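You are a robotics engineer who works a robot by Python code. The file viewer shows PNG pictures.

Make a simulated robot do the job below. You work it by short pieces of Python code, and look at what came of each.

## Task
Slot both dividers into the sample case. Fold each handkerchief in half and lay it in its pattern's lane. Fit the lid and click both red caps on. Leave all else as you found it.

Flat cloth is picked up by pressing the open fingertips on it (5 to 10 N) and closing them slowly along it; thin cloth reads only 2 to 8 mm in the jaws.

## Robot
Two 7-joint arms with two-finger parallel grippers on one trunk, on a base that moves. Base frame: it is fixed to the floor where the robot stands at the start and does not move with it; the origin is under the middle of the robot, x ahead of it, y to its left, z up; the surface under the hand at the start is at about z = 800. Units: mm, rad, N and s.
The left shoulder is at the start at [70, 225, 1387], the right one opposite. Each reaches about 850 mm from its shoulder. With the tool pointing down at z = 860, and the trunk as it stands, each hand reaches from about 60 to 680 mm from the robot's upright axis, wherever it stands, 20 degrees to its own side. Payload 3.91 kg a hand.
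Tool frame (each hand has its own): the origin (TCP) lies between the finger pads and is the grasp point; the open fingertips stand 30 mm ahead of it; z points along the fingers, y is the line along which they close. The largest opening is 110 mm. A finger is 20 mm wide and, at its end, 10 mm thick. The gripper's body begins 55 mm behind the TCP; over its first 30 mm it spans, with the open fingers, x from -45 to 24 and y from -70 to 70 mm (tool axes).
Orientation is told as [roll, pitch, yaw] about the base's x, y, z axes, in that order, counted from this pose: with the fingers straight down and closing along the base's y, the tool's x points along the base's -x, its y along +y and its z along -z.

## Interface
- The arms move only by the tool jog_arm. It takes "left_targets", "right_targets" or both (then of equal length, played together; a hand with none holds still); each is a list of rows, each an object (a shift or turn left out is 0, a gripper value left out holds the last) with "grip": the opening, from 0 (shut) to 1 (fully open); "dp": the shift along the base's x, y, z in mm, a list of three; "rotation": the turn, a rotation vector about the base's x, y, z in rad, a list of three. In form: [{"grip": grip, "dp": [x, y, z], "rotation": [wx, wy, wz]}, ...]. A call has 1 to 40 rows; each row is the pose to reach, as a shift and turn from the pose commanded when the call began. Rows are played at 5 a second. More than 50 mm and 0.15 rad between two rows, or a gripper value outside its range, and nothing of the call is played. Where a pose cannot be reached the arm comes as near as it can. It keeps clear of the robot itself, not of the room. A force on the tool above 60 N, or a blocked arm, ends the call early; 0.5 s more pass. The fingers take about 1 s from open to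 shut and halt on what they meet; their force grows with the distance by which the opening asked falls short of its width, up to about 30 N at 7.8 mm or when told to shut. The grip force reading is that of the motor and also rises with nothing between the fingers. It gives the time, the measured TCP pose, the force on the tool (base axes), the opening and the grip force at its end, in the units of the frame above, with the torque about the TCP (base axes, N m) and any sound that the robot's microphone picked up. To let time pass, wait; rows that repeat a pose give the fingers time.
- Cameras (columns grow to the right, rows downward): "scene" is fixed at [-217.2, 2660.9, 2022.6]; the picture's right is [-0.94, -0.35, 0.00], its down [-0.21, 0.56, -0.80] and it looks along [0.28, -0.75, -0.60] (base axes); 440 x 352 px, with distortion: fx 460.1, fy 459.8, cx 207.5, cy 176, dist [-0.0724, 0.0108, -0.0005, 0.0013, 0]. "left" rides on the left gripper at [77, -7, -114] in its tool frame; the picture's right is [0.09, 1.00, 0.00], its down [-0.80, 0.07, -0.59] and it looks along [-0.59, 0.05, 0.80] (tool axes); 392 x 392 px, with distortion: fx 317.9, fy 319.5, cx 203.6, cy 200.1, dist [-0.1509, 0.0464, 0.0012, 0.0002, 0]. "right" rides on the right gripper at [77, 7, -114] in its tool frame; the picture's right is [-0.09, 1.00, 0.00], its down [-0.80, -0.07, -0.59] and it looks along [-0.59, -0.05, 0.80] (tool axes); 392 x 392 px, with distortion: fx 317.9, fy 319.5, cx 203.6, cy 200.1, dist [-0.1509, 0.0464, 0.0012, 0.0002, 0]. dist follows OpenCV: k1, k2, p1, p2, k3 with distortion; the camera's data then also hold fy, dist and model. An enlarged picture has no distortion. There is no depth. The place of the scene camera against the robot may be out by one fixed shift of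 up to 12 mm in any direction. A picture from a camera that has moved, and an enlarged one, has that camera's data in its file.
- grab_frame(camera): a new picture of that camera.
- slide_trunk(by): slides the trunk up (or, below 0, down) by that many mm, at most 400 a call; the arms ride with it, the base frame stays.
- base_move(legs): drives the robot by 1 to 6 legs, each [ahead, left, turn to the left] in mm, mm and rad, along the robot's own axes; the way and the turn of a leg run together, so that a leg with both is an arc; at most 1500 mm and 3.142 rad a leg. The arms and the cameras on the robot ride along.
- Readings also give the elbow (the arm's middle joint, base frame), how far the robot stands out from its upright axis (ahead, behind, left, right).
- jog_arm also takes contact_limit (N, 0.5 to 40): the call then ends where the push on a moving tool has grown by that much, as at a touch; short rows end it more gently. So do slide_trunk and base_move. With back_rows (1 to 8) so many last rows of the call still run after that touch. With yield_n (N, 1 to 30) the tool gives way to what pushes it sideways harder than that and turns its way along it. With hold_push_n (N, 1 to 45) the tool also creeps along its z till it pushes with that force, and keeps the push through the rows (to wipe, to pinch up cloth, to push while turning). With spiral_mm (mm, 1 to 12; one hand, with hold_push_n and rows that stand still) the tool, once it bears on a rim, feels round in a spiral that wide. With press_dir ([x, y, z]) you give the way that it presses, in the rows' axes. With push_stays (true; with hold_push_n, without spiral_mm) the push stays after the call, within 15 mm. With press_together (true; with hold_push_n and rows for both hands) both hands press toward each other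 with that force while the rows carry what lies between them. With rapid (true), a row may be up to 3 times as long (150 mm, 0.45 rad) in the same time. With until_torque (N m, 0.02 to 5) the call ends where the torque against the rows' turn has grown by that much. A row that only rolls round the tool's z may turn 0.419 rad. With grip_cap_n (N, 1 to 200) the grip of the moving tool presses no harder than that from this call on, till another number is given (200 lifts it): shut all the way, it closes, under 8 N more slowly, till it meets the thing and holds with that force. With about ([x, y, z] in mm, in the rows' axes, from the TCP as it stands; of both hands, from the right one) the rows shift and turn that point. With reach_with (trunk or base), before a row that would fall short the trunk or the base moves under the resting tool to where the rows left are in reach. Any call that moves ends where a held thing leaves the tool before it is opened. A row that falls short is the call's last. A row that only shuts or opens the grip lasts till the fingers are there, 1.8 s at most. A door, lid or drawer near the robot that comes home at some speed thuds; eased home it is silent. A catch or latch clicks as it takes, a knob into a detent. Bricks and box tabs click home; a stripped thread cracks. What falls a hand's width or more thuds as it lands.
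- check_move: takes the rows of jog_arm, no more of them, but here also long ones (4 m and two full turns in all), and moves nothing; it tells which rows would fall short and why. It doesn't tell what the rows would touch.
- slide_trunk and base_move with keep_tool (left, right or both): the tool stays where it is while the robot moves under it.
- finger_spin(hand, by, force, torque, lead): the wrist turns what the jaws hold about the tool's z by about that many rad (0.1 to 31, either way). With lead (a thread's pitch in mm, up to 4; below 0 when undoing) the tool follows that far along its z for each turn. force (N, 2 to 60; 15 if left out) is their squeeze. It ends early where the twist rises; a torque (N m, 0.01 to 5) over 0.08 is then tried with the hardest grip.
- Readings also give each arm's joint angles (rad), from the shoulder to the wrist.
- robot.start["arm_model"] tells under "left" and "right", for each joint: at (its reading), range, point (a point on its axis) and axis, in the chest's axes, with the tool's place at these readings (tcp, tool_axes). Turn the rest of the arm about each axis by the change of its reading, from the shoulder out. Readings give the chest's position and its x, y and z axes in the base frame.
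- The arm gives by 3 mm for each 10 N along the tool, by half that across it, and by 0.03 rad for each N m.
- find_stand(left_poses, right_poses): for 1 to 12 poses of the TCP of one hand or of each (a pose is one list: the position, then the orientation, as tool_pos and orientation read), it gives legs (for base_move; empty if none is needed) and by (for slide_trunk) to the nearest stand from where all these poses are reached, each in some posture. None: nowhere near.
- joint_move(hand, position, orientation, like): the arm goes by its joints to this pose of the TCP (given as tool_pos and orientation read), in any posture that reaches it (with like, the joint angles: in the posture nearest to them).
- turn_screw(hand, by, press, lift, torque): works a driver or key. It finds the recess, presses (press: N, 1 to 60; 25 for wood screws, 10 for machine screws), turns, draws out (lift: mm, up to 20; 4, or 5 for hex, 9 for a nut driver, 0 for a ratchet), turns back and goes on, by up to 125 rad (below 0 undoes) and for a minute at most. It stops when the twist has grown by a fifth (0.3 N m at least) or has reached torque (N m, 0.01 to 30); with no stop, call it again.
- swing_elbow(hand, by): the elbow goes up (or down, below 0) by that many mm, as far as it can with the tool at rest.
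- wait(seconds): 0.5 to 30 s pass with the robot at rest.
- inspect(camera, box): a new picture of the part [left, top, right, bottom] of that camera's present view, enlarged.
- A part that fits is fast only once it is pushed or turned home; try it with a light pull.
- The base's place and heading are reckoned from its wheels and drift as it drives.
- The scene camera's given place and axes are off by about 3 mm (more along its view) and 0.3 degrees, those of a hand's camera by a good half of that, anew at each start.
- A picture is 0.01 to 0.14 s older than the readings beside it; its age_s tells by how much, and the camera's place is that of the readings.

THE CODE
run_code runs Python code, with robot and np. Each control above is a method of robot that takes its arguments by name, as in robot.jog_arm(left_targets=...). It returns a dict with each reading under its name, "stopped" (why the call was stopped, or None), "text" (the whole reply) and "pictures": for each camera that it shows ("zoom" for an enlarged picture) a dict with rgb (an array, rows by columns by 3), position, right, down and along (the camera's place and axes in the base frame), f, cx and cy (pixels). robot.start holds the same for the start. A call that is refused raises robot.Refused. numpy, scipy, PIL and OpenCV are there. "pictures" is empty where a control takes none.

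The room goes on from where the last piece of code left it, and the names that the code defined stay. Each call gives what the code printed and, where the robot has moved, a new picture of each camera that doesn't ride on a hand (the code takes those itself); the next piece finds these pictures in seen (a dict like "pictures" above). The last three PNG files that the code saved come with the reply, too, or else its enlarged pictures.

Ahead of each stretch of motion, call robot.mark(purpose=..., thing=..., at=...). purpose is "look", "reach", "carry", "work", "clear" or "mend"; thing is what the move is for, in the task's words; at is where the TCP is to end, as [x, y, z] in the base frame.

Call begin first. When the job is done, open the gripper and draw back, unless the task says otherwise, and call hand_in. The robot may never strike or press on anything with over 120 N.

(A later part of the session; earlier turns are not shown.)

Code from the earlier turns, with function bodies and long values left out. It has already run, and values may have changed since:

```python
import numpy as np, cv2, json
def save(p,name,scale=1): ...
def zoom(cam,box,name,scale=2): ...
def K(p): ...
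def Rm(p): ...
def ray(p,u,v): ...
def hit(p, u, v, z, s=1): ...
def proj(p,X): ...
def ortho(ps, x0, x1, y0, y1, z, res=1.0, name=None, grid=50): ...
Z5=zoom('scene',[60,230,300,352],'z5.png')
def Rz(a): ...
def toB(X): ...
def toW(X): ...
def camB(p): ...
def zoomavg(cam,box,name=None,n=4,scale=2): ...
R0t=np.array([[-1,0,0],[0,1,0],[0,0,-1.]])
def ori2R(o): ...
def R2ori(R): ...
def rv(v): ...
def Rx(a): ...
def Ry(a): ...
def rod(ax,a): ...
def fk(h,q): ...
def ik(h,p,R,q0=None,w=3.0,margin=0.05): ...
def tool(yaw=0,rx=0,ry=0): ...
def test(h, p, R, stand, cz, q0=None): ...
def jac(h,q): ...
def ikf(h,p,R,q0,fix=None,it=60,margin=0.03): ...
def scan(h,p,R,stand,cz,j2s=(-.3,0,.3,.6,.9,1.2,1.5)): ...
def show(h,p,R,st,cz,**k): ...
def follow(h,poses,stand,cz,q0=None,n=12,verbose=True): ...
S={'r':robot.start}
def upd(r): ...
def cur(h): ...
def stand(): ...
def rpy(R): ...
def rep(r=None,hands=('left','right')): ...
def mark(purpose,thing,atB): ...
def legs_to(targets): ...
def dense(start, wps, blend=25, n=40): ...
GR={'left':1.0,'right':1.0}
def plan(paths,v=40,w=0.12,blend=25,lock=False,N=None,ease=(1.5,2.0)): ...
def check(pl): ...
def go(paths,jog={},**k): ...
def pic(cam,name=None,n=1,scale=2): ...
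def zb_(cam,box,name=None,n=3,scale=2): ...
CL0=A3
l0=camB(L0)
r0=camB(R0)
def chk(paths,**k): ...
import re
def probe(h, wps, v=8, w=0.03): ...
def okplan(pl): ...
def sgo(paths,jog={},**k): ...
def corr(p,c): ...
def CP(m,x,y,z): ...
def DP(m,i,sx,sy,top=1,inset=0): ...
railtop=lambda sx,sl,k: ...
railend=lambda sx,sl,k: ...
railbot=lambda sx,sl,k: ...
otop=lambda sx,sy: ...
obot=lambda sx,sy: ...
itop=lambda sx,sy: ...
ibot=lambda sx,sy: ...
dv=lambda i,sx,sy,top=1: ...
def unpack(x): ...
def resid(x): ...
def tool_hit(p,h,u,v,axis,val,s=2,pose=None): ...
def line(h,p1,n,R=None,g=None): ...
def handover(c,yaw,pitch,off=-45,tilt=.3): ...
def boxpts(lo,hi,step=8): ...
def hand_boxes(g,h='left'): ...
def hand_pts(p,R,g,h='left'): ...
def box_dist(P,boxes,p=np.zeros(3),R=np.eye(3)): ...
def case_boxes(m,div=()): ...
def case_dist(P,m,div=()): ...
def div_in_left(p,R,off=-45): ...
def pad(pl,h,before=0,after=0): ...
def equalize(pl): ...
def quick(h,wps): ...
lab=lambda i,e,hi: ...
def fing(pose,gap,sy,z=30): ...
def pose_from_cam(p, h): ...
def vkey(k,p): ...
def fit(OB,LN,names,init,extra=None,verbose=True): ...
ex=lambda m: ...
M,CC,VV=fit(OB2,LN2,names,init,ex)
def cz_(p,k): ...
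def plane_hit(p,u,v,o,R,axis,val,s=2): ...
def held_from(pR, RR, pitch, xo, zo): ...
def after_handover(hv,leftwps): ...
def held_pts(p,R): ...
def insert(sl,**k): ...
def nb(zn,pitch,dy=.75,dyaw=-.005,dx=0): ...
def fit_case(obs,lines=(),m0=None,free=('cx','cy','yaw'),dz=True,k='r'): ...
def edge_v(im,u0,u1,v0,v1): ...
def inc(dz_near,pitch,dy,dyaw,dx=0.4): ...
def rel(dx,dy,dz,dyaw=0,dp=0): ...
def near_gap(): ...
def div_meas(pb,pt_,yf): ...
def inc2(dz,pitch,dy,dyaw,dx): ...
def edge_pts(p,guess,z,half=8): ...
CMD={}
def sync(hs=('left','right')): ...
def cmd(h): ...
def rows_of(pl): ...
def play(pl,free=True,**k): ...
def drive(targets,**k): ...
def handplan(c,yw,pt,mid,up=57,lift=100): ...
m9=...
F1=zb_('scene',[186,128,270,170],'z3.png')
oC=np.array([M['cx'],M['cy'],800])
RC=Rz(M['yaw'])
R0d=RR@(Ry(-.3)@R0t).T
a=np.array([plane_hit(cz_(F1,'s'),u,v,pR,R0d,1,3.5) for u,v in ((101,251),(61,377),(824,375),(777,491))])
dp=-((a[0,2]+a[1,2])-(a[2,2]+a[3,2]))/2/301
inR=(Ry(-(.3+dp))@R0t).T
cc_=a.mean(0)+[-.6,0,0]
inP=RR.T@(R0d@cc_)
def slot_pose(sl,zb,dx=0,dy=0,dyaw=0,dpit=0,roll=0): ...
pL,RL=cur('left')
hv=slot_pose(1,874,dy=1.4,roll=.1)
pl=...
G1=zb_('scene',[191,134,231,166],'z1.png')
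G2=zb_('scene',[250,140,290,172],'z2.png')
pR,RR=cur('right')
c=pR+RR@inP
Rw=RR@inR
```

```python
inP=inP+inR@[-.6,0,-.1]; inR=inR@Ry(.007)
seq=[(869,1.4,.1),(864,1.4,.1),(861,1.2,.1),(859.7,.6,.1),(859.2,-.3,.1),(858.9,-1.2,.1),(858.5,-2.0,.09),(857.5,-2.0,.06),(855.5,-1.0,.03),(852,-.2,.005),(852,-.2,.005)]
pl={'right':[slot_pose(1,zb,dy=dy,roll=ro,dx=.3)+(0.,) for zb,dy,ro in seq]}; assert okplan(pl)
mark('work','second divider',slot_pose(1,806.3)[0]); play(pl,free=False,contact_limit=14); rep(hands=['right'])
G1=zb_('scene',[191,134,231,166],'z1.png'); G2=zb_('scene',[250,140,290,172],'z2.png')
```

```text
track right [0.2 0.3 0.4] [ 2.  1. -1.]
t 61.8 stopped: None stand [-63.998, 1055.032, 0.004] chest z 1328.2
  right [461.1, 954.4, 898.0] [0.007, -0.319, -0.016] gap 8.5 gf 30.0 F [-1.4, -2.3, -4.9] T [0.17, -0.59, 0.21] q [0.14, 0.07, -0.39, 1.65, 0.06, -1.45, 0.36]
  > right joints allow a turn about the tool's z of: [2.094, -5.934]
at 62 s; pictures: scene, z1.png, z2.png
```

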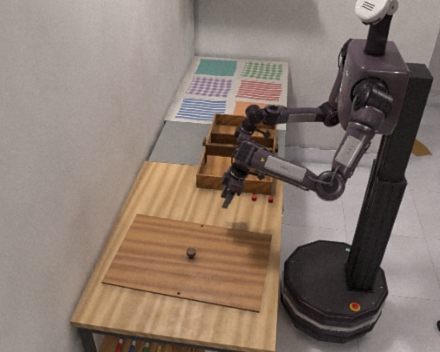

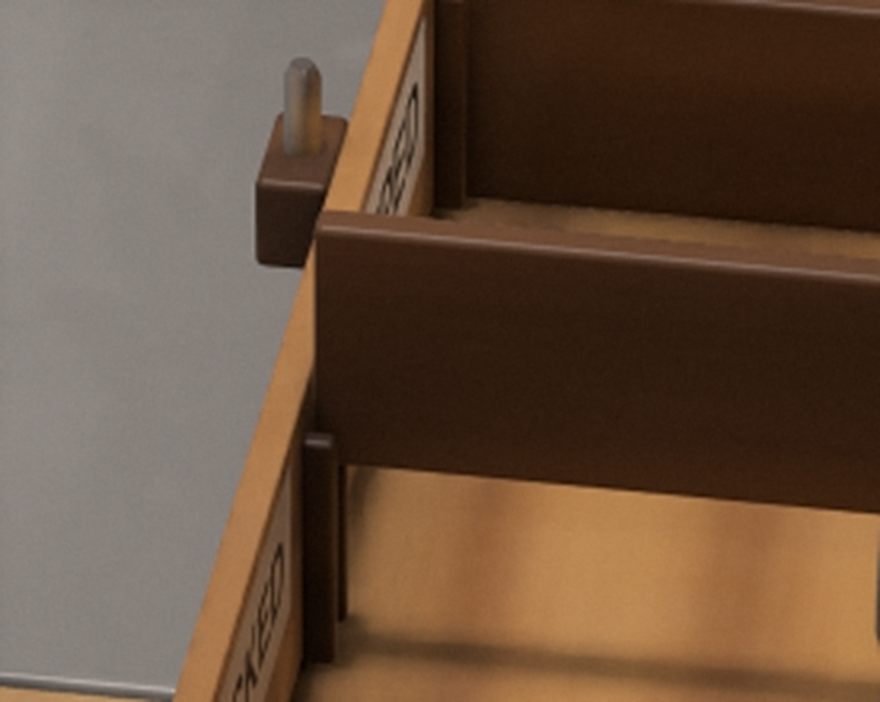

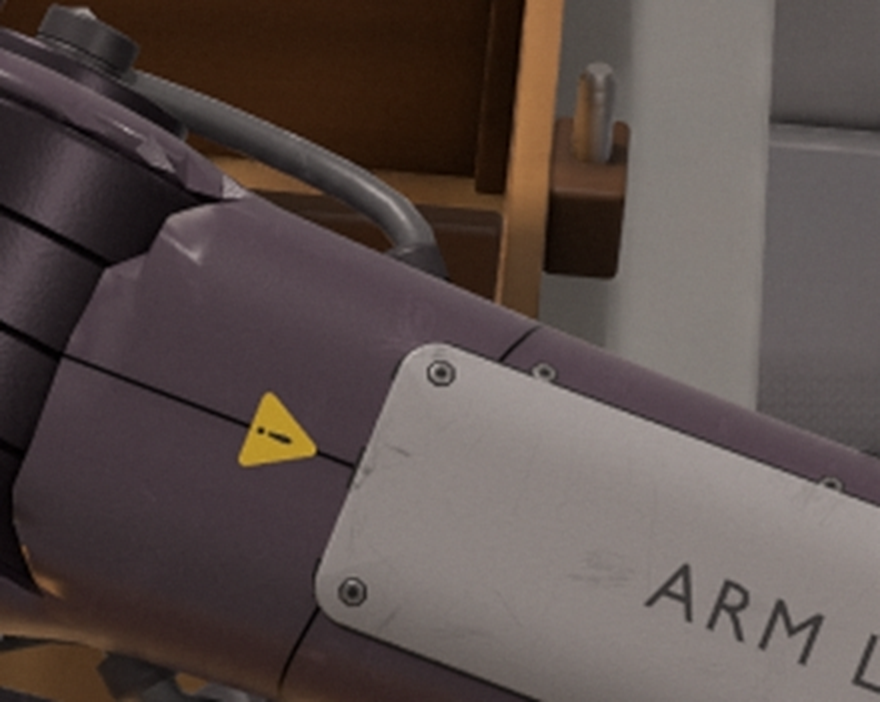

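```python
print([RC.T@(oC+RC@plane_hit(cz_(P_,'s'),*uv,oC,RC,1,88.85+3.5)-oC) for P_,uv in ((G1,(316,229)),(G2,(502,215)))])
pl={'right':[slot_pose(1,zb,dy=-.3,dx=0)+(0.,) for zb in (847,842,837,832,827,822,817,812,808.5,806,804,802.5,801.5)]}; assert okplan(pl)
play(pl,free=False,contact_limit=12); rep(hands=['right'])
G1=zb_('scene',[191,134,231,166],'z1.png'); V13R=pic('right','r.png',3)
pR,RR=cur('right'); print('bottom',(pR+RR@inP)[2]-29)
```

```text
[array([150.44,  92.35, 109.89]), array([-150.14,   92.35,  112.7 ])]
t 65.3 stopped: stopped in row 13 (right hand): the force on the tool changed by as much as was asked; the commanded pose now lies on the row's line, as far along as the tool got stand [-63.978, 1055.13, 0.004] chest z 1328.1
  right [461.4, 953.9, 852.0] [0.007, -0.318, -0.016] gap 8.5 gf 29.5 F [-1.4, 1.0, -0.8] T [-0.2, -0.21, -0.06] q [0.13, 0.06, -0.4, 1.54, 0.06, -1.33, 0.36]
  > right joints allow a turn about the tool's z of: [1.396, -5.934]
  > stopped in row 13 (right hand): the force on the tool changed by as much as was asked; the commanded pose now lies on the row's line, as far along as the tool got
bottom 806.4001520686352
at 65 s; pictures: scene, z1.png, r.png
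```

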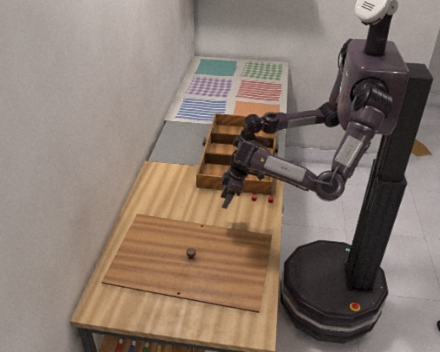

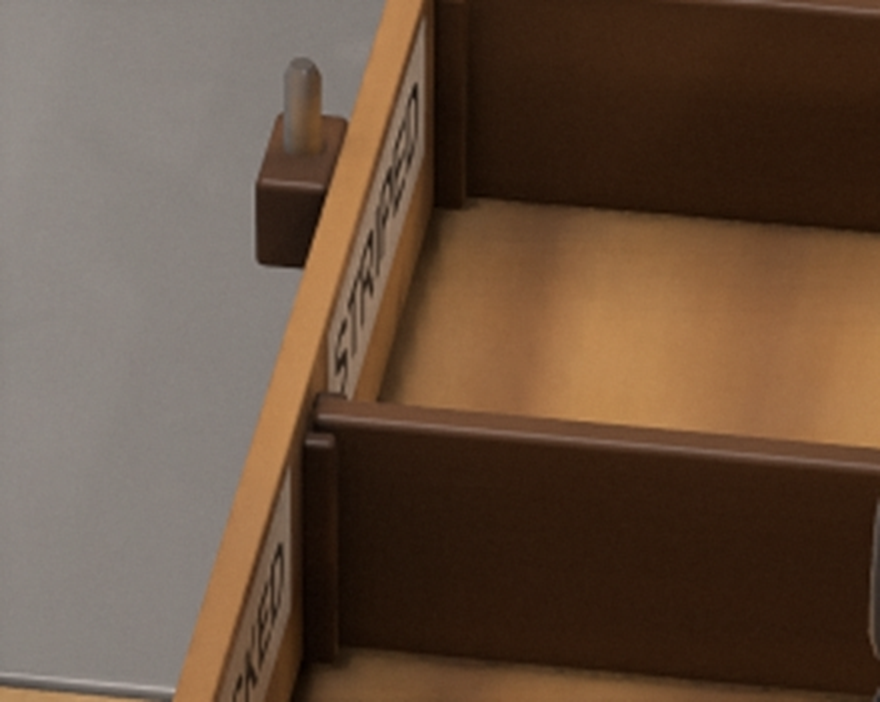

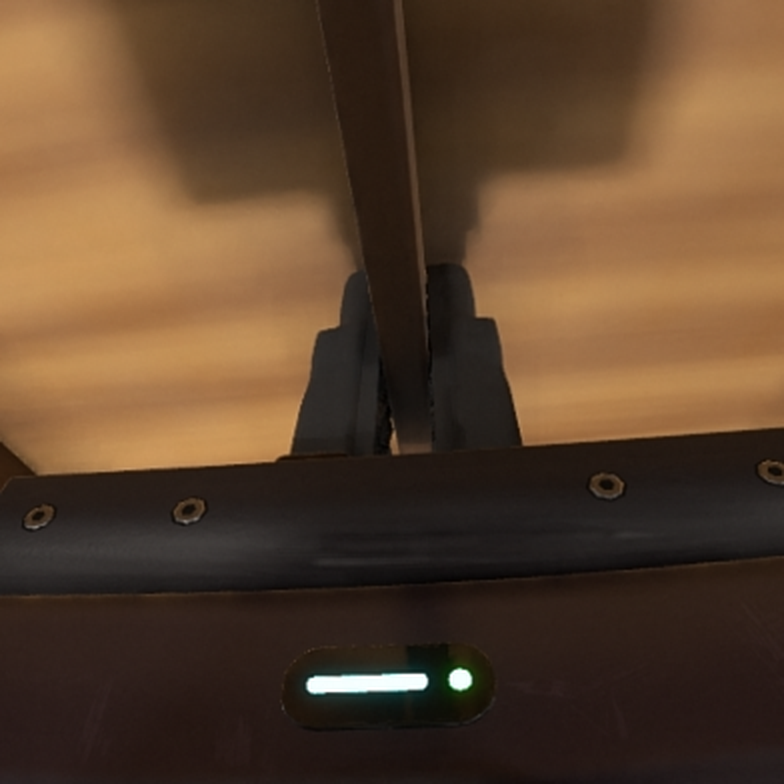

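```python
# scene camera tied to the start frame by the first hand pictures
l0c=corr(l0,CC['l']); r0c=corr(r0,CC['r'])
pairs=[(hit(l0c,403,420,801,2),(443,426)),(hit(l0c,319,435,801,2),(444,399)),(hit(r0c,564,413,801,2),(475,258)),(hit(r0c,13,108,801,2),(763,177)),(hit(r0c,632,383,801,2),(481,280))]
for P_,uv in pairs: print(P_,hit(cz_(CL0,'s'),*uv,801,2),P_-hit(cz_(CL0,'s'),*uv,801,2))
ortho([cz_(CL0,'s')],200,950,-380,720,801,1.0,'o1.png')
def to_now(st,p,R):
    s=stand(); A=Rz(s[2]-st[2]); return A@(np.array(p,float)-[st[0],st[1],0])+[s[0],s[1],0],A@R
def pair(c,z,phi=0,tilt=0,half=95,far='left',g=None,roll=0):
    d=np.array([np.cos(phi),np.sin(phi),0]); c=np.array([c[0],c[1],z]); R=Rz(phi)@Rx(roll)@Ry(-tilt)@R0t
    near='right' if far=='left' else 'left'
    return {far:(c+half*d,R,g),near:(c-half*d,R,g)}
def test_seq(st,seq,pre=None):
    # seq: list of dicts hand->(p,R,g) for a stand st
    L={h:[] for h in ('left','right')}
    for s_ in (pre or []):
        for h in L: L[h].append((np.array(s_[h][0],float),s_[h][1],.4))
    for s_ in seq:
        for h in L: L[h].append(to_now(st,*s_[h][:2])+(.4,))
    t=robot.check_move(**rows_of(L))['text']; return 'ok' if 'every row is in reach' in t else re.sub(r'; with reach_with.*?\)',')',t)[:330]
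pre=[{'left':cur('left'),'right':((445,954,940),tool(0,0,-.35))}]
for hd,dy in ((-.7,210),(-.55,150),(-.45,110),(-.35,70)):
  for tl in (.15,.3):
    st=(-62,425+dy,hd)
    seq=[pair((413,425),900,tilt=.2),pair((413,425),829),pair((413,425),900,tilt=tl/2),pair((457,425),1012,tilt=tl),pair((457,425),920,tilt=tl/2),pair((457,460),838)]
    print(hd,dy,tl,test_seq(st,seq,pre))
```

```text
[541.58 298.38 801.  ] [533.16 308.64 801.  ] [  8.42 -10.27   0.  ]
[546.89 249.77 801.  ] [537.28 258.79 801.  ] [ 9.61 -9.02  0.  ]
[550.41 -40.05 801.  ] [537.16 -31.93 801.  ] [13.25 -8.12  0.  ]
[ 286.06 -267.31  801.  ] [ 273.5  -262.04  801.  ] [12.57 -5.27  0.  ]
[539.51   4.31 801.  ] [527.26  15.21 801.  ] [ 12.24 -10.9    0.  ]
-0.7 210 0.15 right hand would fall short: row 7 (row 7: the arm would meet the robot's body; short by 12.0 mm and 0.017 rad; the last pose is in reach with the trunk moved by -50.0 mm)
-0.7 210 0.3 right hand would fall short: row 7 (row 7: the arm would meet the robot's body; short by 11.0 mm and 0.017 rad; the last pose is in reach with the trunk moved by -50.0 mm)
-0.55 150 0.15 ok
-0.55 150 0.3 ok
-0.45 110 0.15 ok
-0.45 110 0.3 ok
-0.35 70 0.15 ok
-0.35 70 0.3 ok
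at 65 s; pictures: scene, o1.png
```

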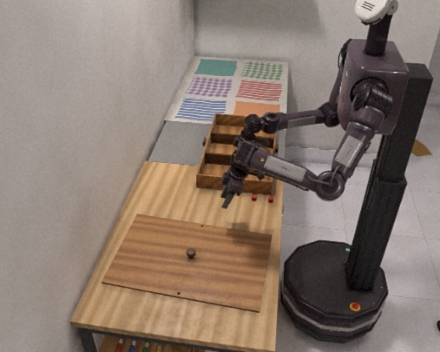

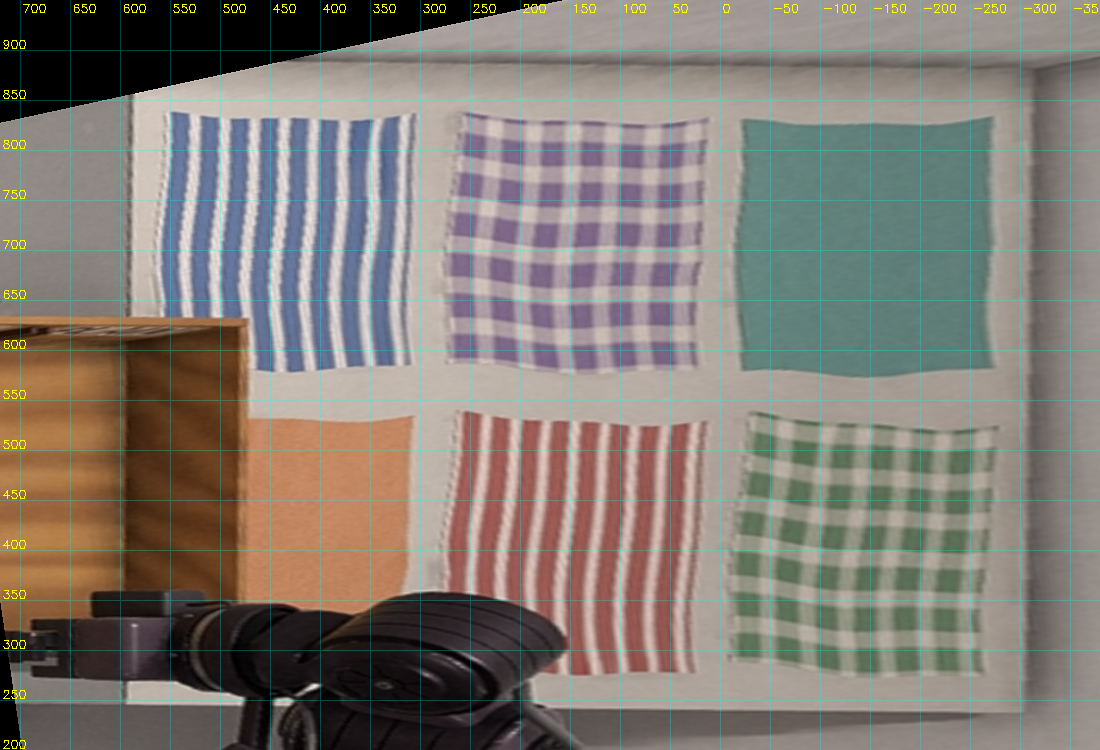

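```python
def rob(p,R=None,st=None):
    s=stand() if st is None else st; A=Rz(s[2]); q=A@np.array(p,float)+[s[0],s[1],0]
    return q if R is None else (q,A@R)
ST=(-100,555,-.5)
lp=to_now(ST,(490,428,950),tool(0,0,-.15))
pR,RR=cur('right'); rp=rob((322,-60,940),tool(0))
GR['right']=.32
plr=plan({'right':[(pR+[-18,0,82],None,.34),(rp[0],rp[1],.45)]},blend=40); GR['right']=0
pll=plan({'left':[(lp[0],lp[1],.45)]},N=len(plr['right']))
pl=equalize({'right':[(pR+[0,0,.5],RR,.32)]+plr['right'],'left':[CMD['left']+(.45,)]+pll['left']})
print(np.round([case_dist(hand_pts(*x,'right'),M,(-1,1)) for x in pl['right']]))
assert okplan(pl)
mark('clear','second divider',rp[0]); play(pl); rep()
V14R=pic('right','r.png',3); zb_('scene',[190,105,295,200],'z1.png');
```

```text
[13. 13. 14. 33. 39. 40. 41. 40. 45. 50.]
   track right [-0.4  0.1  0.1] [-7. -2. -2.]
   track left [ 0.  -0.8  0.3] [-3. -4. -4.]
t 68.4 stopped: None stand [-63.978, 1055.13, 0.004] chest z 1329.2
  left [514.0, 1228.2, 950.3] [-0.005, -0.152, 0.501] gap 50.2 gf 0.1 F [-2.5, 1.9, 0.4] T [-0.43, -0.3, -0.11] q [1.16, 0.47, -1.26, 1.19, -1.46, -0.52, 2.69]
  right [257.8, 996.7, 940.1] [-0.007, -0.002, 0.002] gap 50.5 gf 0.1 F [-0.8, 0.7, -1.9] T [0.0, -0.39, 0.01] q [-0.16, 0.18, -0.64, 2.13, 0.12, -1.9, 0.55]
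  > left joints allow a turn about the tool's z of: [6.283, -0.175]
  > right joints allow a turn about the tool's z of: [2.793, 0.0]
at 68 s; pictures: scene, r.png, z1.png
```

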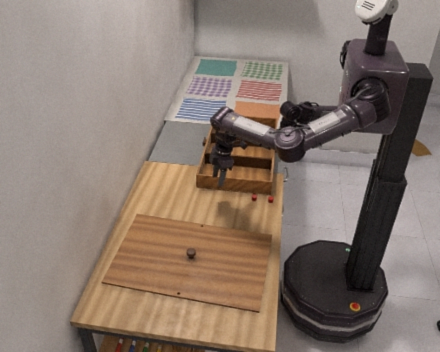

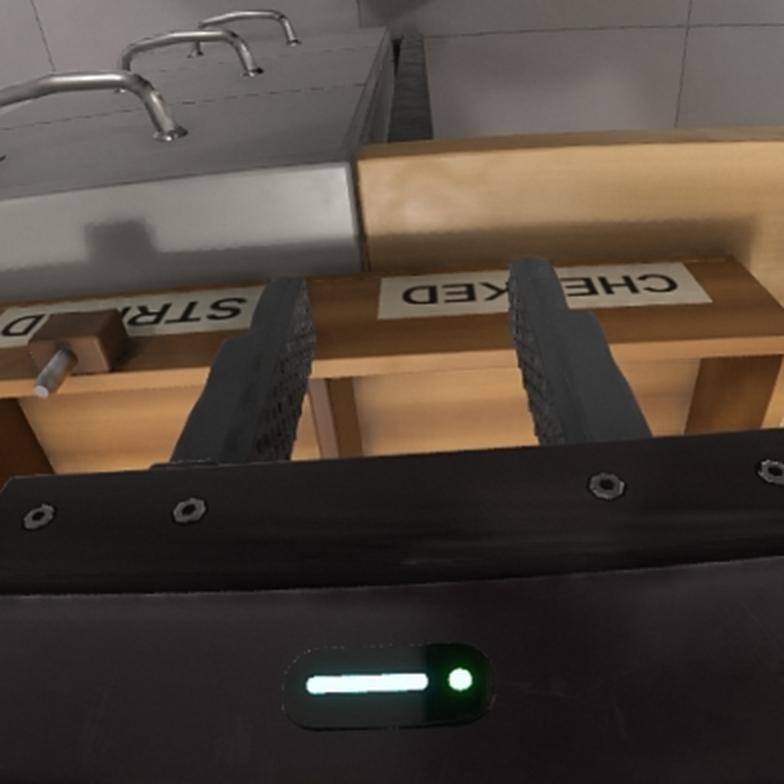

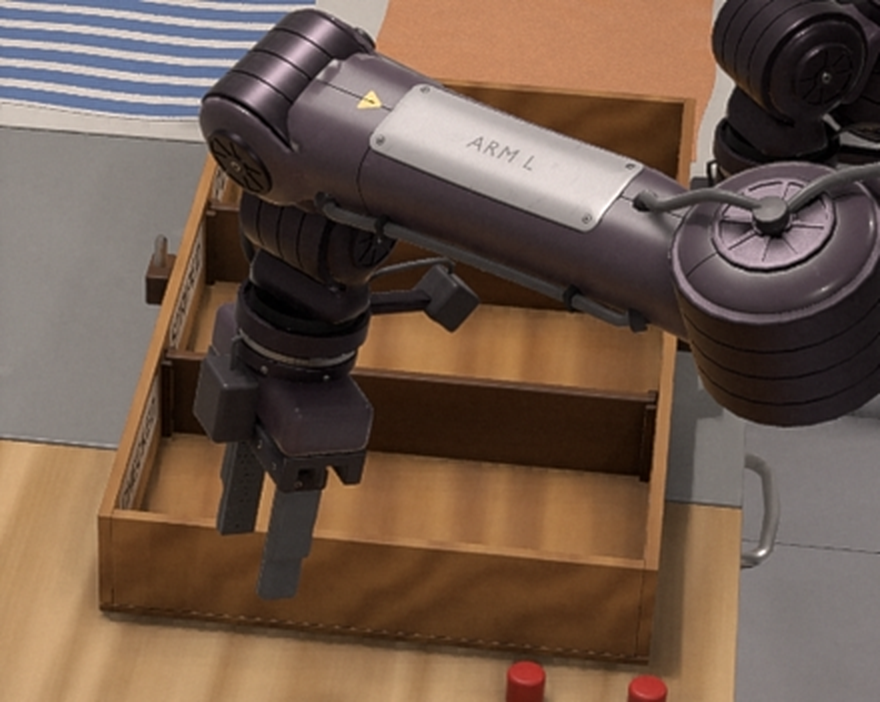

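```python
PG1=zb_('right',[5,145,70,210],'z1.png')
print('handles',[hit(cz_(V14R,'r'),u,v,z,2) for (u,v),z in (((85,72),690),((190,32),450),((250,12),220))])
mark('reach','orange handkerchief',(490,428,950))
r=drive([ST]); rep()
V15L=pic('left','l.png',3); V15R=pic('right','r.png',3)
```

```text
handles [array([212.36, 818.52, 690.  ]), array([214.62, 803.92, 450.  ]), array([215.31, 805.73, 220.  ])]
t 74.6 stopped: stopped in leg 1: the robot was blocked (the scanner: something stands in the base's way); the commanded pose is now the measured one stand [-46.393, 854.939, -0.199] chest z 1329.2
  left [553.0, 910.6, 950.2] [-0.003, -0.152, 0.304] gap 50.2 gf 0.0 F [-0.7, 0.4, 0.1] T [-0.11, -0.13, 0.0] q [1.16, 0.47, -1.26, 1.18, -1.46, -0.52, 2.69]
  right [255.3, 735.4, 939.9] [-0.003, -0.002, -0.199] gap 50.5 gf 0.1 F [-2.5, -0.0, -1.8] T [0.0, -0.48, 0.0] q [-0.16, 0.18, -0.63, 2.13, 0.12, -1.9, 0.54]
  > stops so far: 1
  > stopped in leg 1: the robot was blocked (the scanner: something stands in the base's way); the commanded pose is now the measured one
at 75 s; pictures: scene, z1.png, l.png, r.png
```

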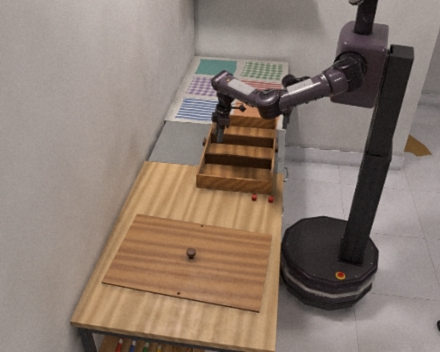

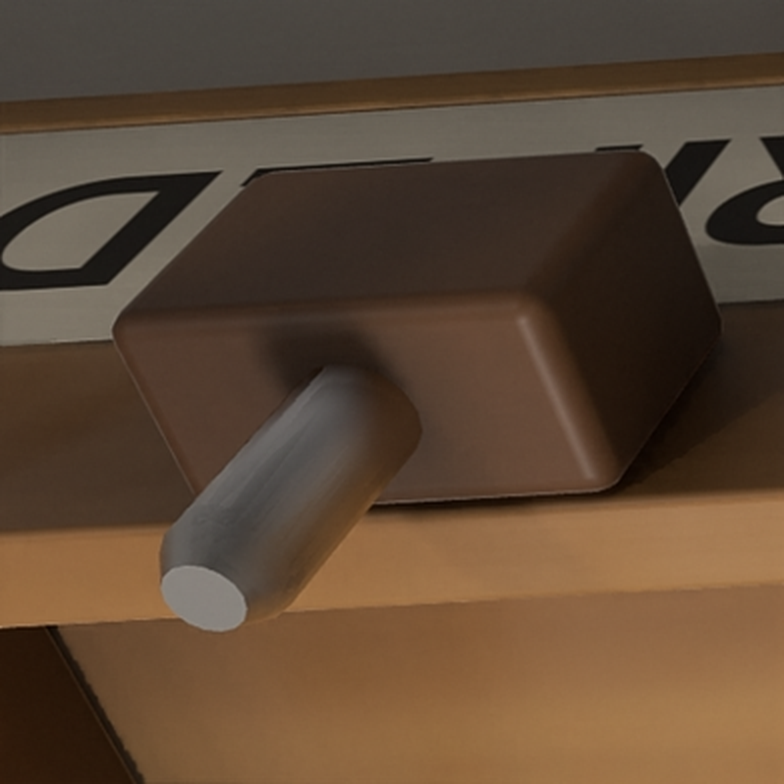

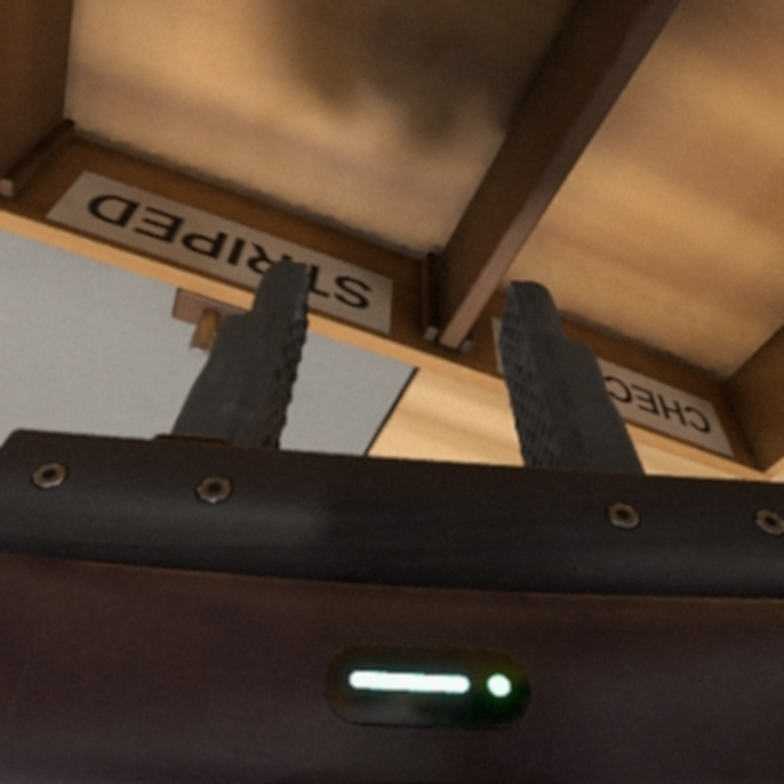

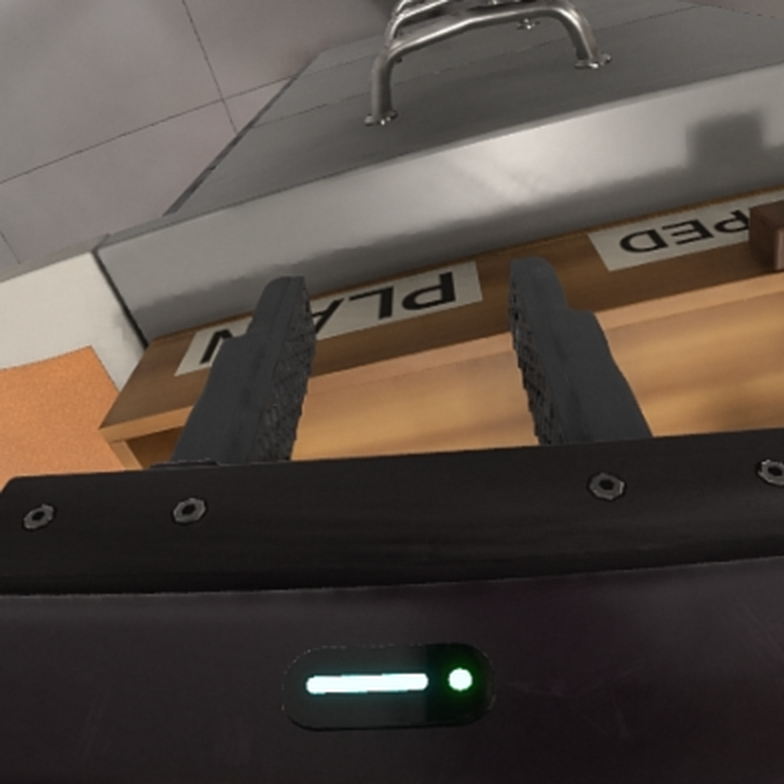

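```python
r=drive([(-95,830,-.22),ST]); rep()
V15L=pic('left','l.png',3); V15R=pic('right','r.png',3)
```

```text
t 77.6 stopped: None stand [-102.974, 548.245, -0.508] chest z 1329.2
  left [484.9, 414.9, 950.2] [-0.002, -0.152, -0.007] gap 50.2 gf 0.1 F [-0.2, 1.8, 0.8] T [-0.29, -0.15, 0.08] q [1.16, 0.47, -1.26, 1.18, -1.46, -0.52, 2.69]
  right [148.2, 339.3, 939.7] [-0.002, 0.0, -0.509] gap 50.5 gf 0.0 F [-0.9, 1.2, -2.0] T [-0.2, -0.12, 0.05] q [-0.16, 0.18, -0.63, 2.13, 0.12, -1.9, 0.54]
  > stops so far: 1
at 78 s; pictures: scene, l.png, r.png
```

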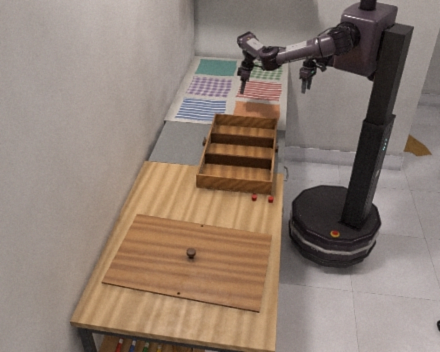

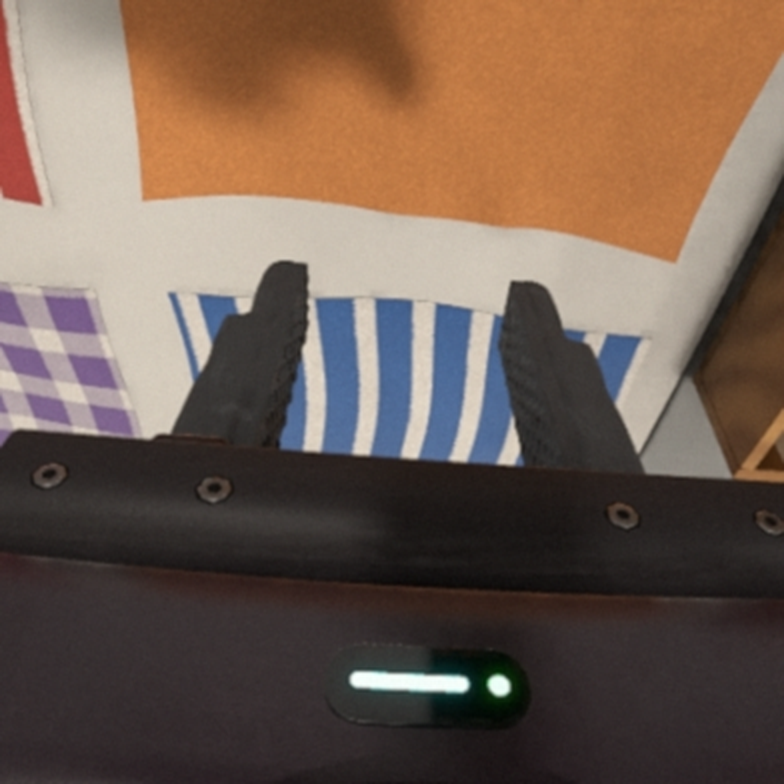

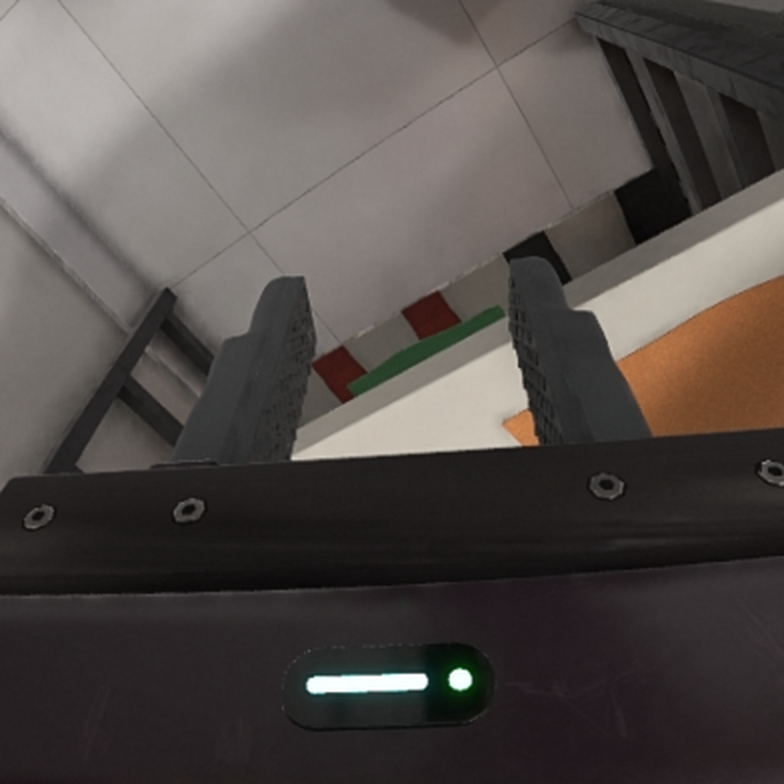

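```python
ortho([cz_(V15R,'r')],100,800,-450,700,0,1.3,'o2.png',100)
ortho([cz_(V15L,'l')],380,880,200,680,801,.6,'o1.png',50)
UT=zb_('right',[140,70,360,220],'z1.png')
print('orange far corners',hit(cz_(V15L,'l'),142,201,801,2),hit(cz_(V15L,'l'),677,263,801,2),'near',hit(cz_(V15R,'r'),501,423,801,2))
```

```text
orange far corners [528.48 297.98 801.  ] [537.92 545.14 801.  ] near [277.21 307.22 801.  ]
at 78 s; pictures: o2.png, o1.png, z1.png
```

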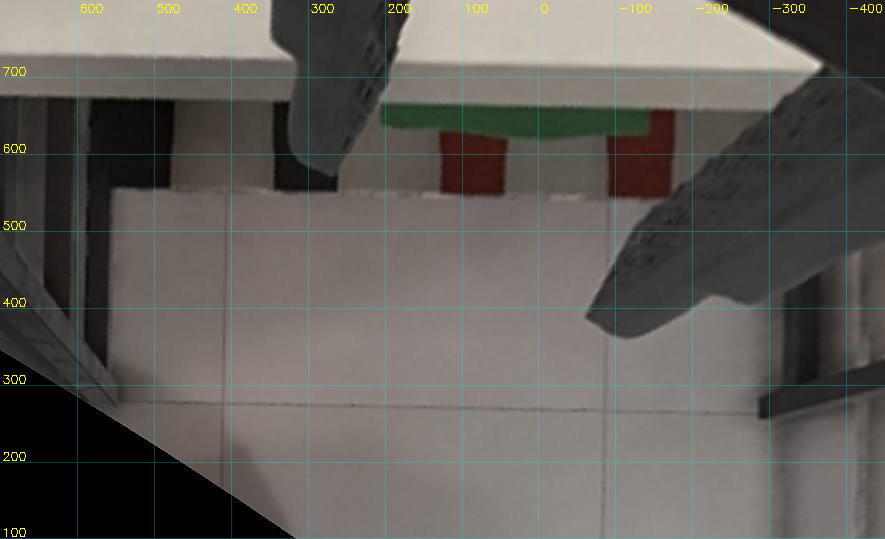

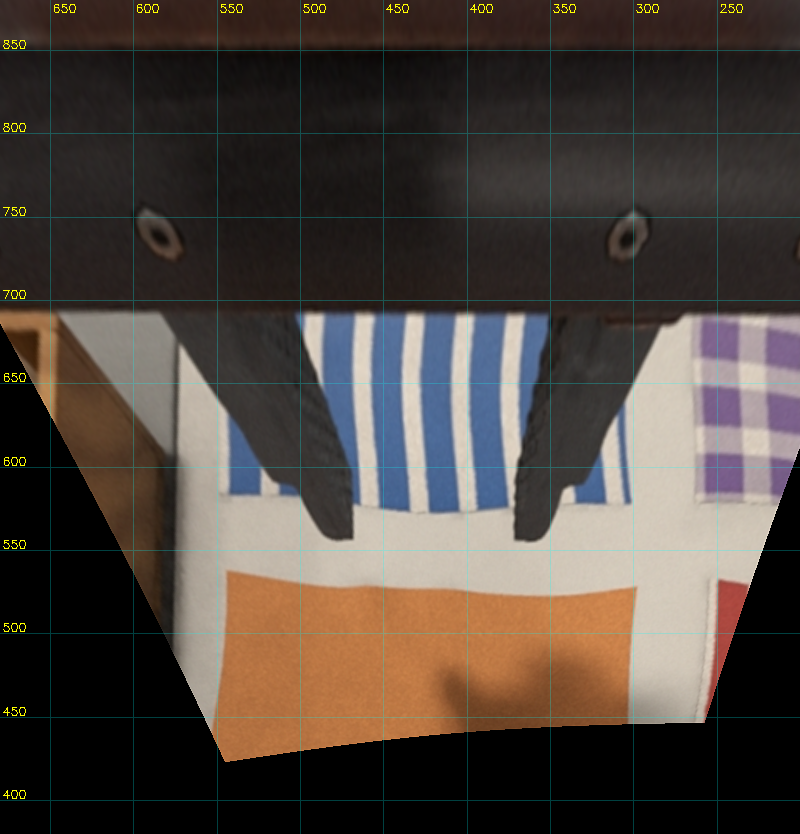

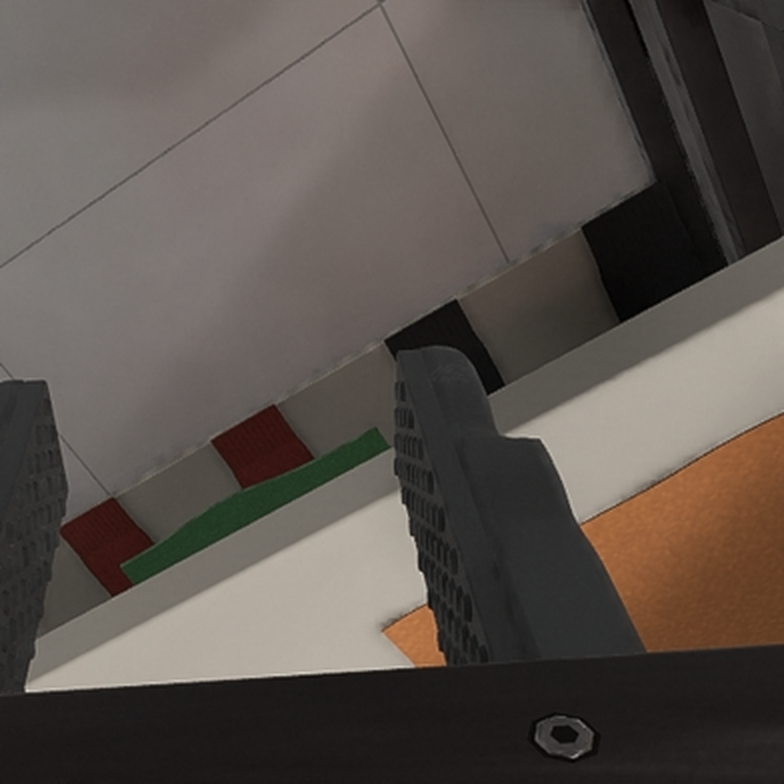

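```python
z5=cz_(camB(Z5),'s')
for z in (150,200,250,300): print(z,hit(z5,529,660,z,2),hit(cz_(UT,'r'),385,340,z,2))
PF=np.array([500,423.,0]); PN=np.array([305,430.,0]); phi=np.arctan2(*(PF-PN)[1::-1]); print(phi)
Rv=tool(phi)
pl=plan({'left':[(PF+[0,0,880],tool(phi,0,-.05),.4),(PF+[0,0,842],Rv,.4)],'right':[(PN+[-15,-8,890],tool(phi-.08,0,-.05),.4),(PN+[0,0,842],Rv,.4)]},v=32,blend=35)
assert okplan(pl)
mark('reach','orange handkerchief',PF+[0,0,831]); play(pl); rep()
V16L=pic('left','l.png',3); V16R=pic('right','r.png',3)
```

```text
150 [ 531.73 1519.04  150.  ] [486.34 280.39 150.  ]
200 [ 526.65 1549.68  200.  ] [464.07 286.02 200.  ]
250 [ 521.57 1580.33  250.  ] [441.79 291.65 250.  ]
300 [ 516.49 1610.98  300.  ] [419.52 297.28 300.  ]
-0.03588202835315739
NOT OK 9 right hand would fall short: row 7, 8, 9 (row 7: the arm would meet the robot's body; short by 19.0 mm and 0.035 rad; the last pose is in reach with the trunk moved by -50.0 mm; with reach_with the robot looks for a place from which the rows are in reach) {'left': [500.0, 423.0, 857.0], 'right': [296.0, 425.0, 870.0]}
Traceback (most recent call last):
  File "code65", line 7, in <module>
    assert okplan(pl)
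           ~~~~~~^^^^
AssertionError
at 78 s; pictures: scene
```

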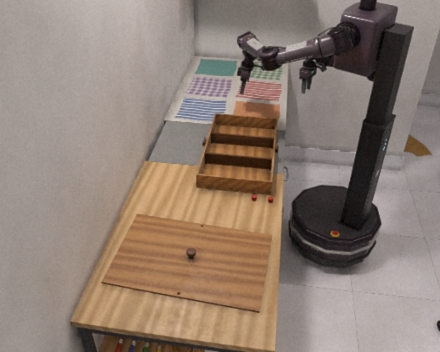

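```python
def tryp(paths,**k):
    pl=plan(paths,**k); t=robot.check_move(**rows_of(pl))['text']
    m=re.search(r'(\w+) hand would.*?\(row (\d+): ([^;]*); ([^;]*)',t)
    print('ok' if not m else (m.group(1),m.group(3),m.group(4),{h:pl[h][int(m.group(2))-1][0].round().tolist() for h in pl})); return pl
Lw=[(PF+[0,0,880],tool(phi,0,-.05),.4),(PF+[0,0,842],Rv,.4)]
Rw_=[(PN+[-15,-8,890],tool(phi-.08,0,-.05),.4),(PN+[0,0,842],Rv,.4)]
tryp({'right':Rw_},v=32,blend=35)
tryp({'right':[(PN+[-20,-15,860],tool(phi-.2),.4),(PN+[0,0,842],Rv,.4)]},v=32,blend=35)
tryp({'right':[(PN+[-15,-8,890],tool(phi-.08,0,-.2),.4),(PN+[0,0,842],tool(phi,0,-.1),.4)]},v=32,blend=35)
tryp({'left':Lw,'right':[(PN+[-20,-15,860],tool(phi-.2),.4),(PN+[0,0,842],Rv,.4)]},v=32,blend=35)
follow('right',[x[:2] for x in Rw_]+[(PN+[0,0,830],Rv),(PN+[50,0,1010],tool(phi,0,-.3))],stand(),1329,S['r']['right_joint angles'])
```

```text
('right', "the arm would meet the robot's body", 'short by 19.0 mm and 0.035 rad', {'right': [296.0, 425.0, 870.0]})
('right', "the arm would meet the robot's body", 'short by 20.0 mm and 0.07 rad', {'right': [293.0, 421.0, 852.0]})
('right', "the arm would meet the robot's body", 'short by 7.0 mm and 0.017 rad', {'right': [305.0, 430.0, 842.0]})
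('right', "the arm would meet the robot's body", 'short by 20.0 mm and 0.07 rad', {'left': [500.0, 423.0, 857.0], 'right': [293.0, 421.0, 852.0]})
right [290. 422. 890.] [ 0.18 -0.15 -0.74  1.5  -0.02 -1.68  0.38] err 0.0 [ -67.  335. 1042.]
right [305. 430. 842.] [ 0.24 -0.21 -0.71  1.26 -0.05 -1.58  0.32] err 0.1 [ -45.  344. 1050.]
right [305. 430. 830.] [ 0.24 -0.21 -0.71  1.22 -0.05 -1.54  0.32] err 0.0 [ -44.  344. 1051.]
right [ 355.  430. 1010.] [ 0.34 -0.21 -0.75  1.61 -0.04 -1.72  0.35] err 0.0 [ -21.  330. 1060.]
at 78 s; pictures: scene
```

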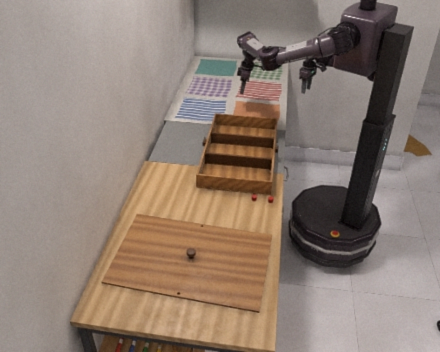

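```python
def chain(starts,segs):
    # segs: list of (stand, {hand:wps}, kwargs); builds fine rows in the present frame and checks them in chunks
    L={h:[] for h in starts}; curp=dict(starts)
    for st,paths,k in segs:
        n=0; tmp={}
        for h in L:
            W=[to_now(st,x[0],x[1])+(.4,) for x in paths[h]]
            p,Rs,G=dense(curp[h]+(.4,),W,k.get('blend',25),n=k.get('n',4))
            tmp[h]=[(p[i],Rs[i].as_matrix(),.4) for i in range(1,len(p))]; curp[h]=W[-1][:2]
        equalize(tmp)
        for h in L: L[h]+=tmp[h]
    t=robot.check_move(**rows_of(L))['text']
    return len(L['left']),'ok' if 'every row is in reach' in t else re.sub(r'row (\d+, )+\d+ ','',re.sub(r'; with reach_with.*?\)',')',t))[:330]
def P2(*prs): return {h:[q[h] for q in prs] for h in ('left','right')}
for hd,dy,xb in ((-.5,190,-78),(-.5,175,-78),(-.4,140,-78),(-.3,90,-78)):
  for tl in (.2,.3):
    st=(xb,426+dy,hd); st2=(-68,690+dy,hd)
    segs=[(st,P2(pair((402,426),885,tilt=.08,half=98),pair((402,426),828,half=98)),{}),
          (st,P2(pair((410,426),900,tilt=tl/2,half=98),pair((440,426),1012,tilt=tl,half=98)),{}),
          (st2,P2(pair((452,625),930,tilt=tl*.6,half=98),pair((452,690),890,tilt=tl*.3,half=98),pair((452,730),838,half=98)),{})]
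    print(hd,dy,tl,chain({h:cur(h) for h in ('left','right')},segs))
```

```text
-0.5 190 0.2 (28, "right hand would fall short: (row 13: the arm would meet the robot's body; short by 7.0 mm and 0.0 rad; another posture of the arm reaches the last pose)")
-0.5 190 0.3 (28, "right hand would fall short: (row 15: the arm would meet the robot's body; short by 18.0 mm and 0.017 rad; another posture of the arm reaches the last pose)")
-0.5 175 0.2 (28, "right hand would fall short: (row 14: the arm would meet the robot's body; short by 29.0 mm and 0.017 rad; another posture of the arm reaches the last pose)")
-0.5 175 0.3 (28, "right hand would fall short: (row 15: the arm would meet the robot's body; short by 7.0 mm and 0.017 rad; another posture of the arm reaches the last pose)")
-0.4 140 0.2 (28, "right hand would fall short: (row 15: the arm would meet the robot's body; short by 25.0 mm and 0.017 rad; another posture of the arm reaches the last pose)")
-0.4 140 0.3 (28, "right hand would fall short: (row 26: the arm would meet the robot's body; short by 8.0 mm and 0.017 rad; another posture of the arm reaches the last pose)")
-0.3 90 0.2 (28, "right hand would fall short: (row 16: the arm would meet the robot's body; short by 10.0 mm and 0.0 rad; another posture of the arm reaches the last pose)")
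-0.3 90 0.3 (28, "right hand would fall short: (row 27: the arm would meet the robot's body; short by 11.0 mm and 0.017 rad; another posture of the arm reaches the last pose)")
at 78 s; pictures: scene
```

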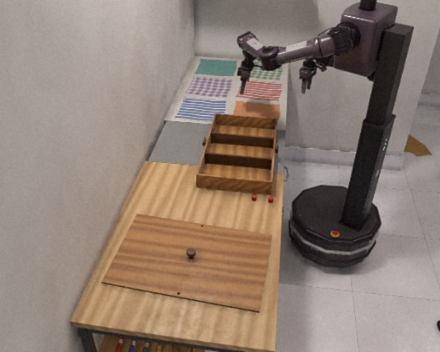

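```python
def pair(c,z,phi=0,tilt=0,half=98,far='left',g=None,roll=0,tf=None):
    # z is the height of the fingertips
    d=np.array([np.cos(phi),np.sin(phi),0]); c=np.array([c[0],c[1],z]); near='right' if far=='left' else 'left'; out={}
    for h,s,t in ((far,1,tilt*.7 if tf is None else tf),(near,-1,tilt)):
        R=Rz(phi)@Rx(roll)@Ry(-t)@R0t; out[h]=(c+s*half*d-30*R[:,2],R,g)
    return out
for hd,dy,xb in ((-.5,190,-78),(-.45,165,-78),(-.4,140,-78),(-.3,90,-78)):
  for tl in (.35,.45):
    st=(xb,426+dy,hd); st2=(-68,730+dy,hd)
    segs=[(st,P2(pair((402,426),855,tilt=.12),pair((402,426),798)),{}),
          (st,P2(pair((410,426),870,tilt=tl*.5),pair((440,426),980,tilt=tl)),{}),
          (st2,P2(pair((452,630),905,tilt=tl*.65),pair((452,690),860,tilt=tl*.4),pair((452,730),810)),{})]
    print(hd,dy,tl,chain({h:cur(h) for h in ('left','right')},segs))
```

```text
-0.5 190 0.35 (28, "right hand would fall short: (row 17: the arm would meet the robot's body; short by 6.0 mm and 0.0 rad; another posture of the arm reaches the last pose)")
-0.5 190 0.45 (28, "right hand would fall short: row 28 (row 28: the arm would meet the robot's body; short by 16.0 mm and 0.052 rad; another posture of the arm reaches the last pose)")
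-0.45 165 0.35 (28, "right hand would fall short: row 28 (row 28: the arm would meet the robot's body; short by 9.0 mm and 0.017 rad; another posture of the arm reaches the last pose)")
-0.45 165 0.45 (28, "right hand would fall short: row 28 (row 28: the arm would meet the robot's body; short by 9.0 mm and 0.017 rad; another posture of the arm reaches the last pose)")
-0.4 140 0.35 (28, "right hand would fall short: row 28 (row 28: the arm would meet the robot's body; short by 3.0 mm and 0.0 rad; another posture of the arm reaches the last pose)")
-0.4 140 0.45 (28, "right hand would fall short: row 28 (row 28: the arm would meet the robot's body; short by 4.0 mm and 0.017 rad; another posture of the arm reaches the last pose)")
-0.3 90 0.35 (28, 'ok')
-0.3 90 0.45 (28, 'ok')
at 78 s; pictures: scene
```

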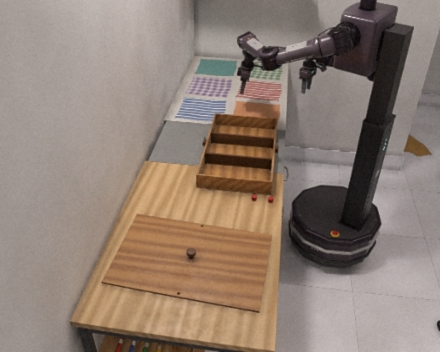

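```python
mark('reach','orange handkerchief',PF+[0,0,831])
r=drive([(-78,521,-.3)]); rep()
pl=plan({'left':[(PF+[0,0,880],tool(phi,0,-.05),.4),(PF+[0,0,842],Rv,.4)],'right':[(PN+[-25,-5,885],tool(phi-.1,0,-.1),.4),(PN+[0,0,842],Rv,.4)]},v=32,blend=35)
assert okplan(pl)
play(pl); rep()
V16L=pic('left','l.png',3); V16R=pic('right','r.png',3)
```

```text
t 79.2 stopped: None stand [-79.012, 522.365, -0.303] chest z 1329.2
  left [525.7, 512.3, 949.8] [-0.004, -0.15, 0.203] gap 50.2 gf 0.0 F [-0.7, 1.8, 1.3] T [-0.3, -0.1, -0.02] q [1.16, 0.47, -1.26, 1.18, -1.46, -0.52, 2.69]
  right [211.9, 368.9, 939.6] [-0.003, 0.0, -0.302] gap 50.5 gf 0.0 F [-1.3, 0.4, -1.4] T [-0.19, -0.24, 0.01] q [-0.16, 0.17, -0.63, 2.13, 0.12, -1.9, 0.54]
  > stops so far: 1
   track left [-0.9  1.3  0.2] [ 4. -0. -2.]
   track right [-0.6  0.2  0.3] [ 2. -0.  1.]
t 81.7 stopped: None stand [-78.914, 522.345, -0.303] chest z 1329.0
  left [499.1, 424.3, 842.2] [0.004, 0.0, -0.038] gap 44.2 gf 0.0 F [-0.9, -0.1, 2.0] T [-0.14, -0.12, -0.1] q [1.14, 0.03, -1.48, 0.52, -1.22, -0.28, 2.26]
  right [304.4, 430.2, 842.3] [0.002, 0.0, -0.035] gap 44.4 gf 0.0 F [-0.4, 2.1, -0.2] T [-0.25, -0.13, 0.09] q [0.07, -0.05, -0.67, 1.55, 0.0, -1.63, 0.4]
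  > left joints allow a turn about the tool's z of: [5.934, -2.793]
  > right joints allow a turn about the tool's z of: [2.443, -2.443]
  > stops so far: 1
at 82 s; pictures: scene, l.png, r.png
```

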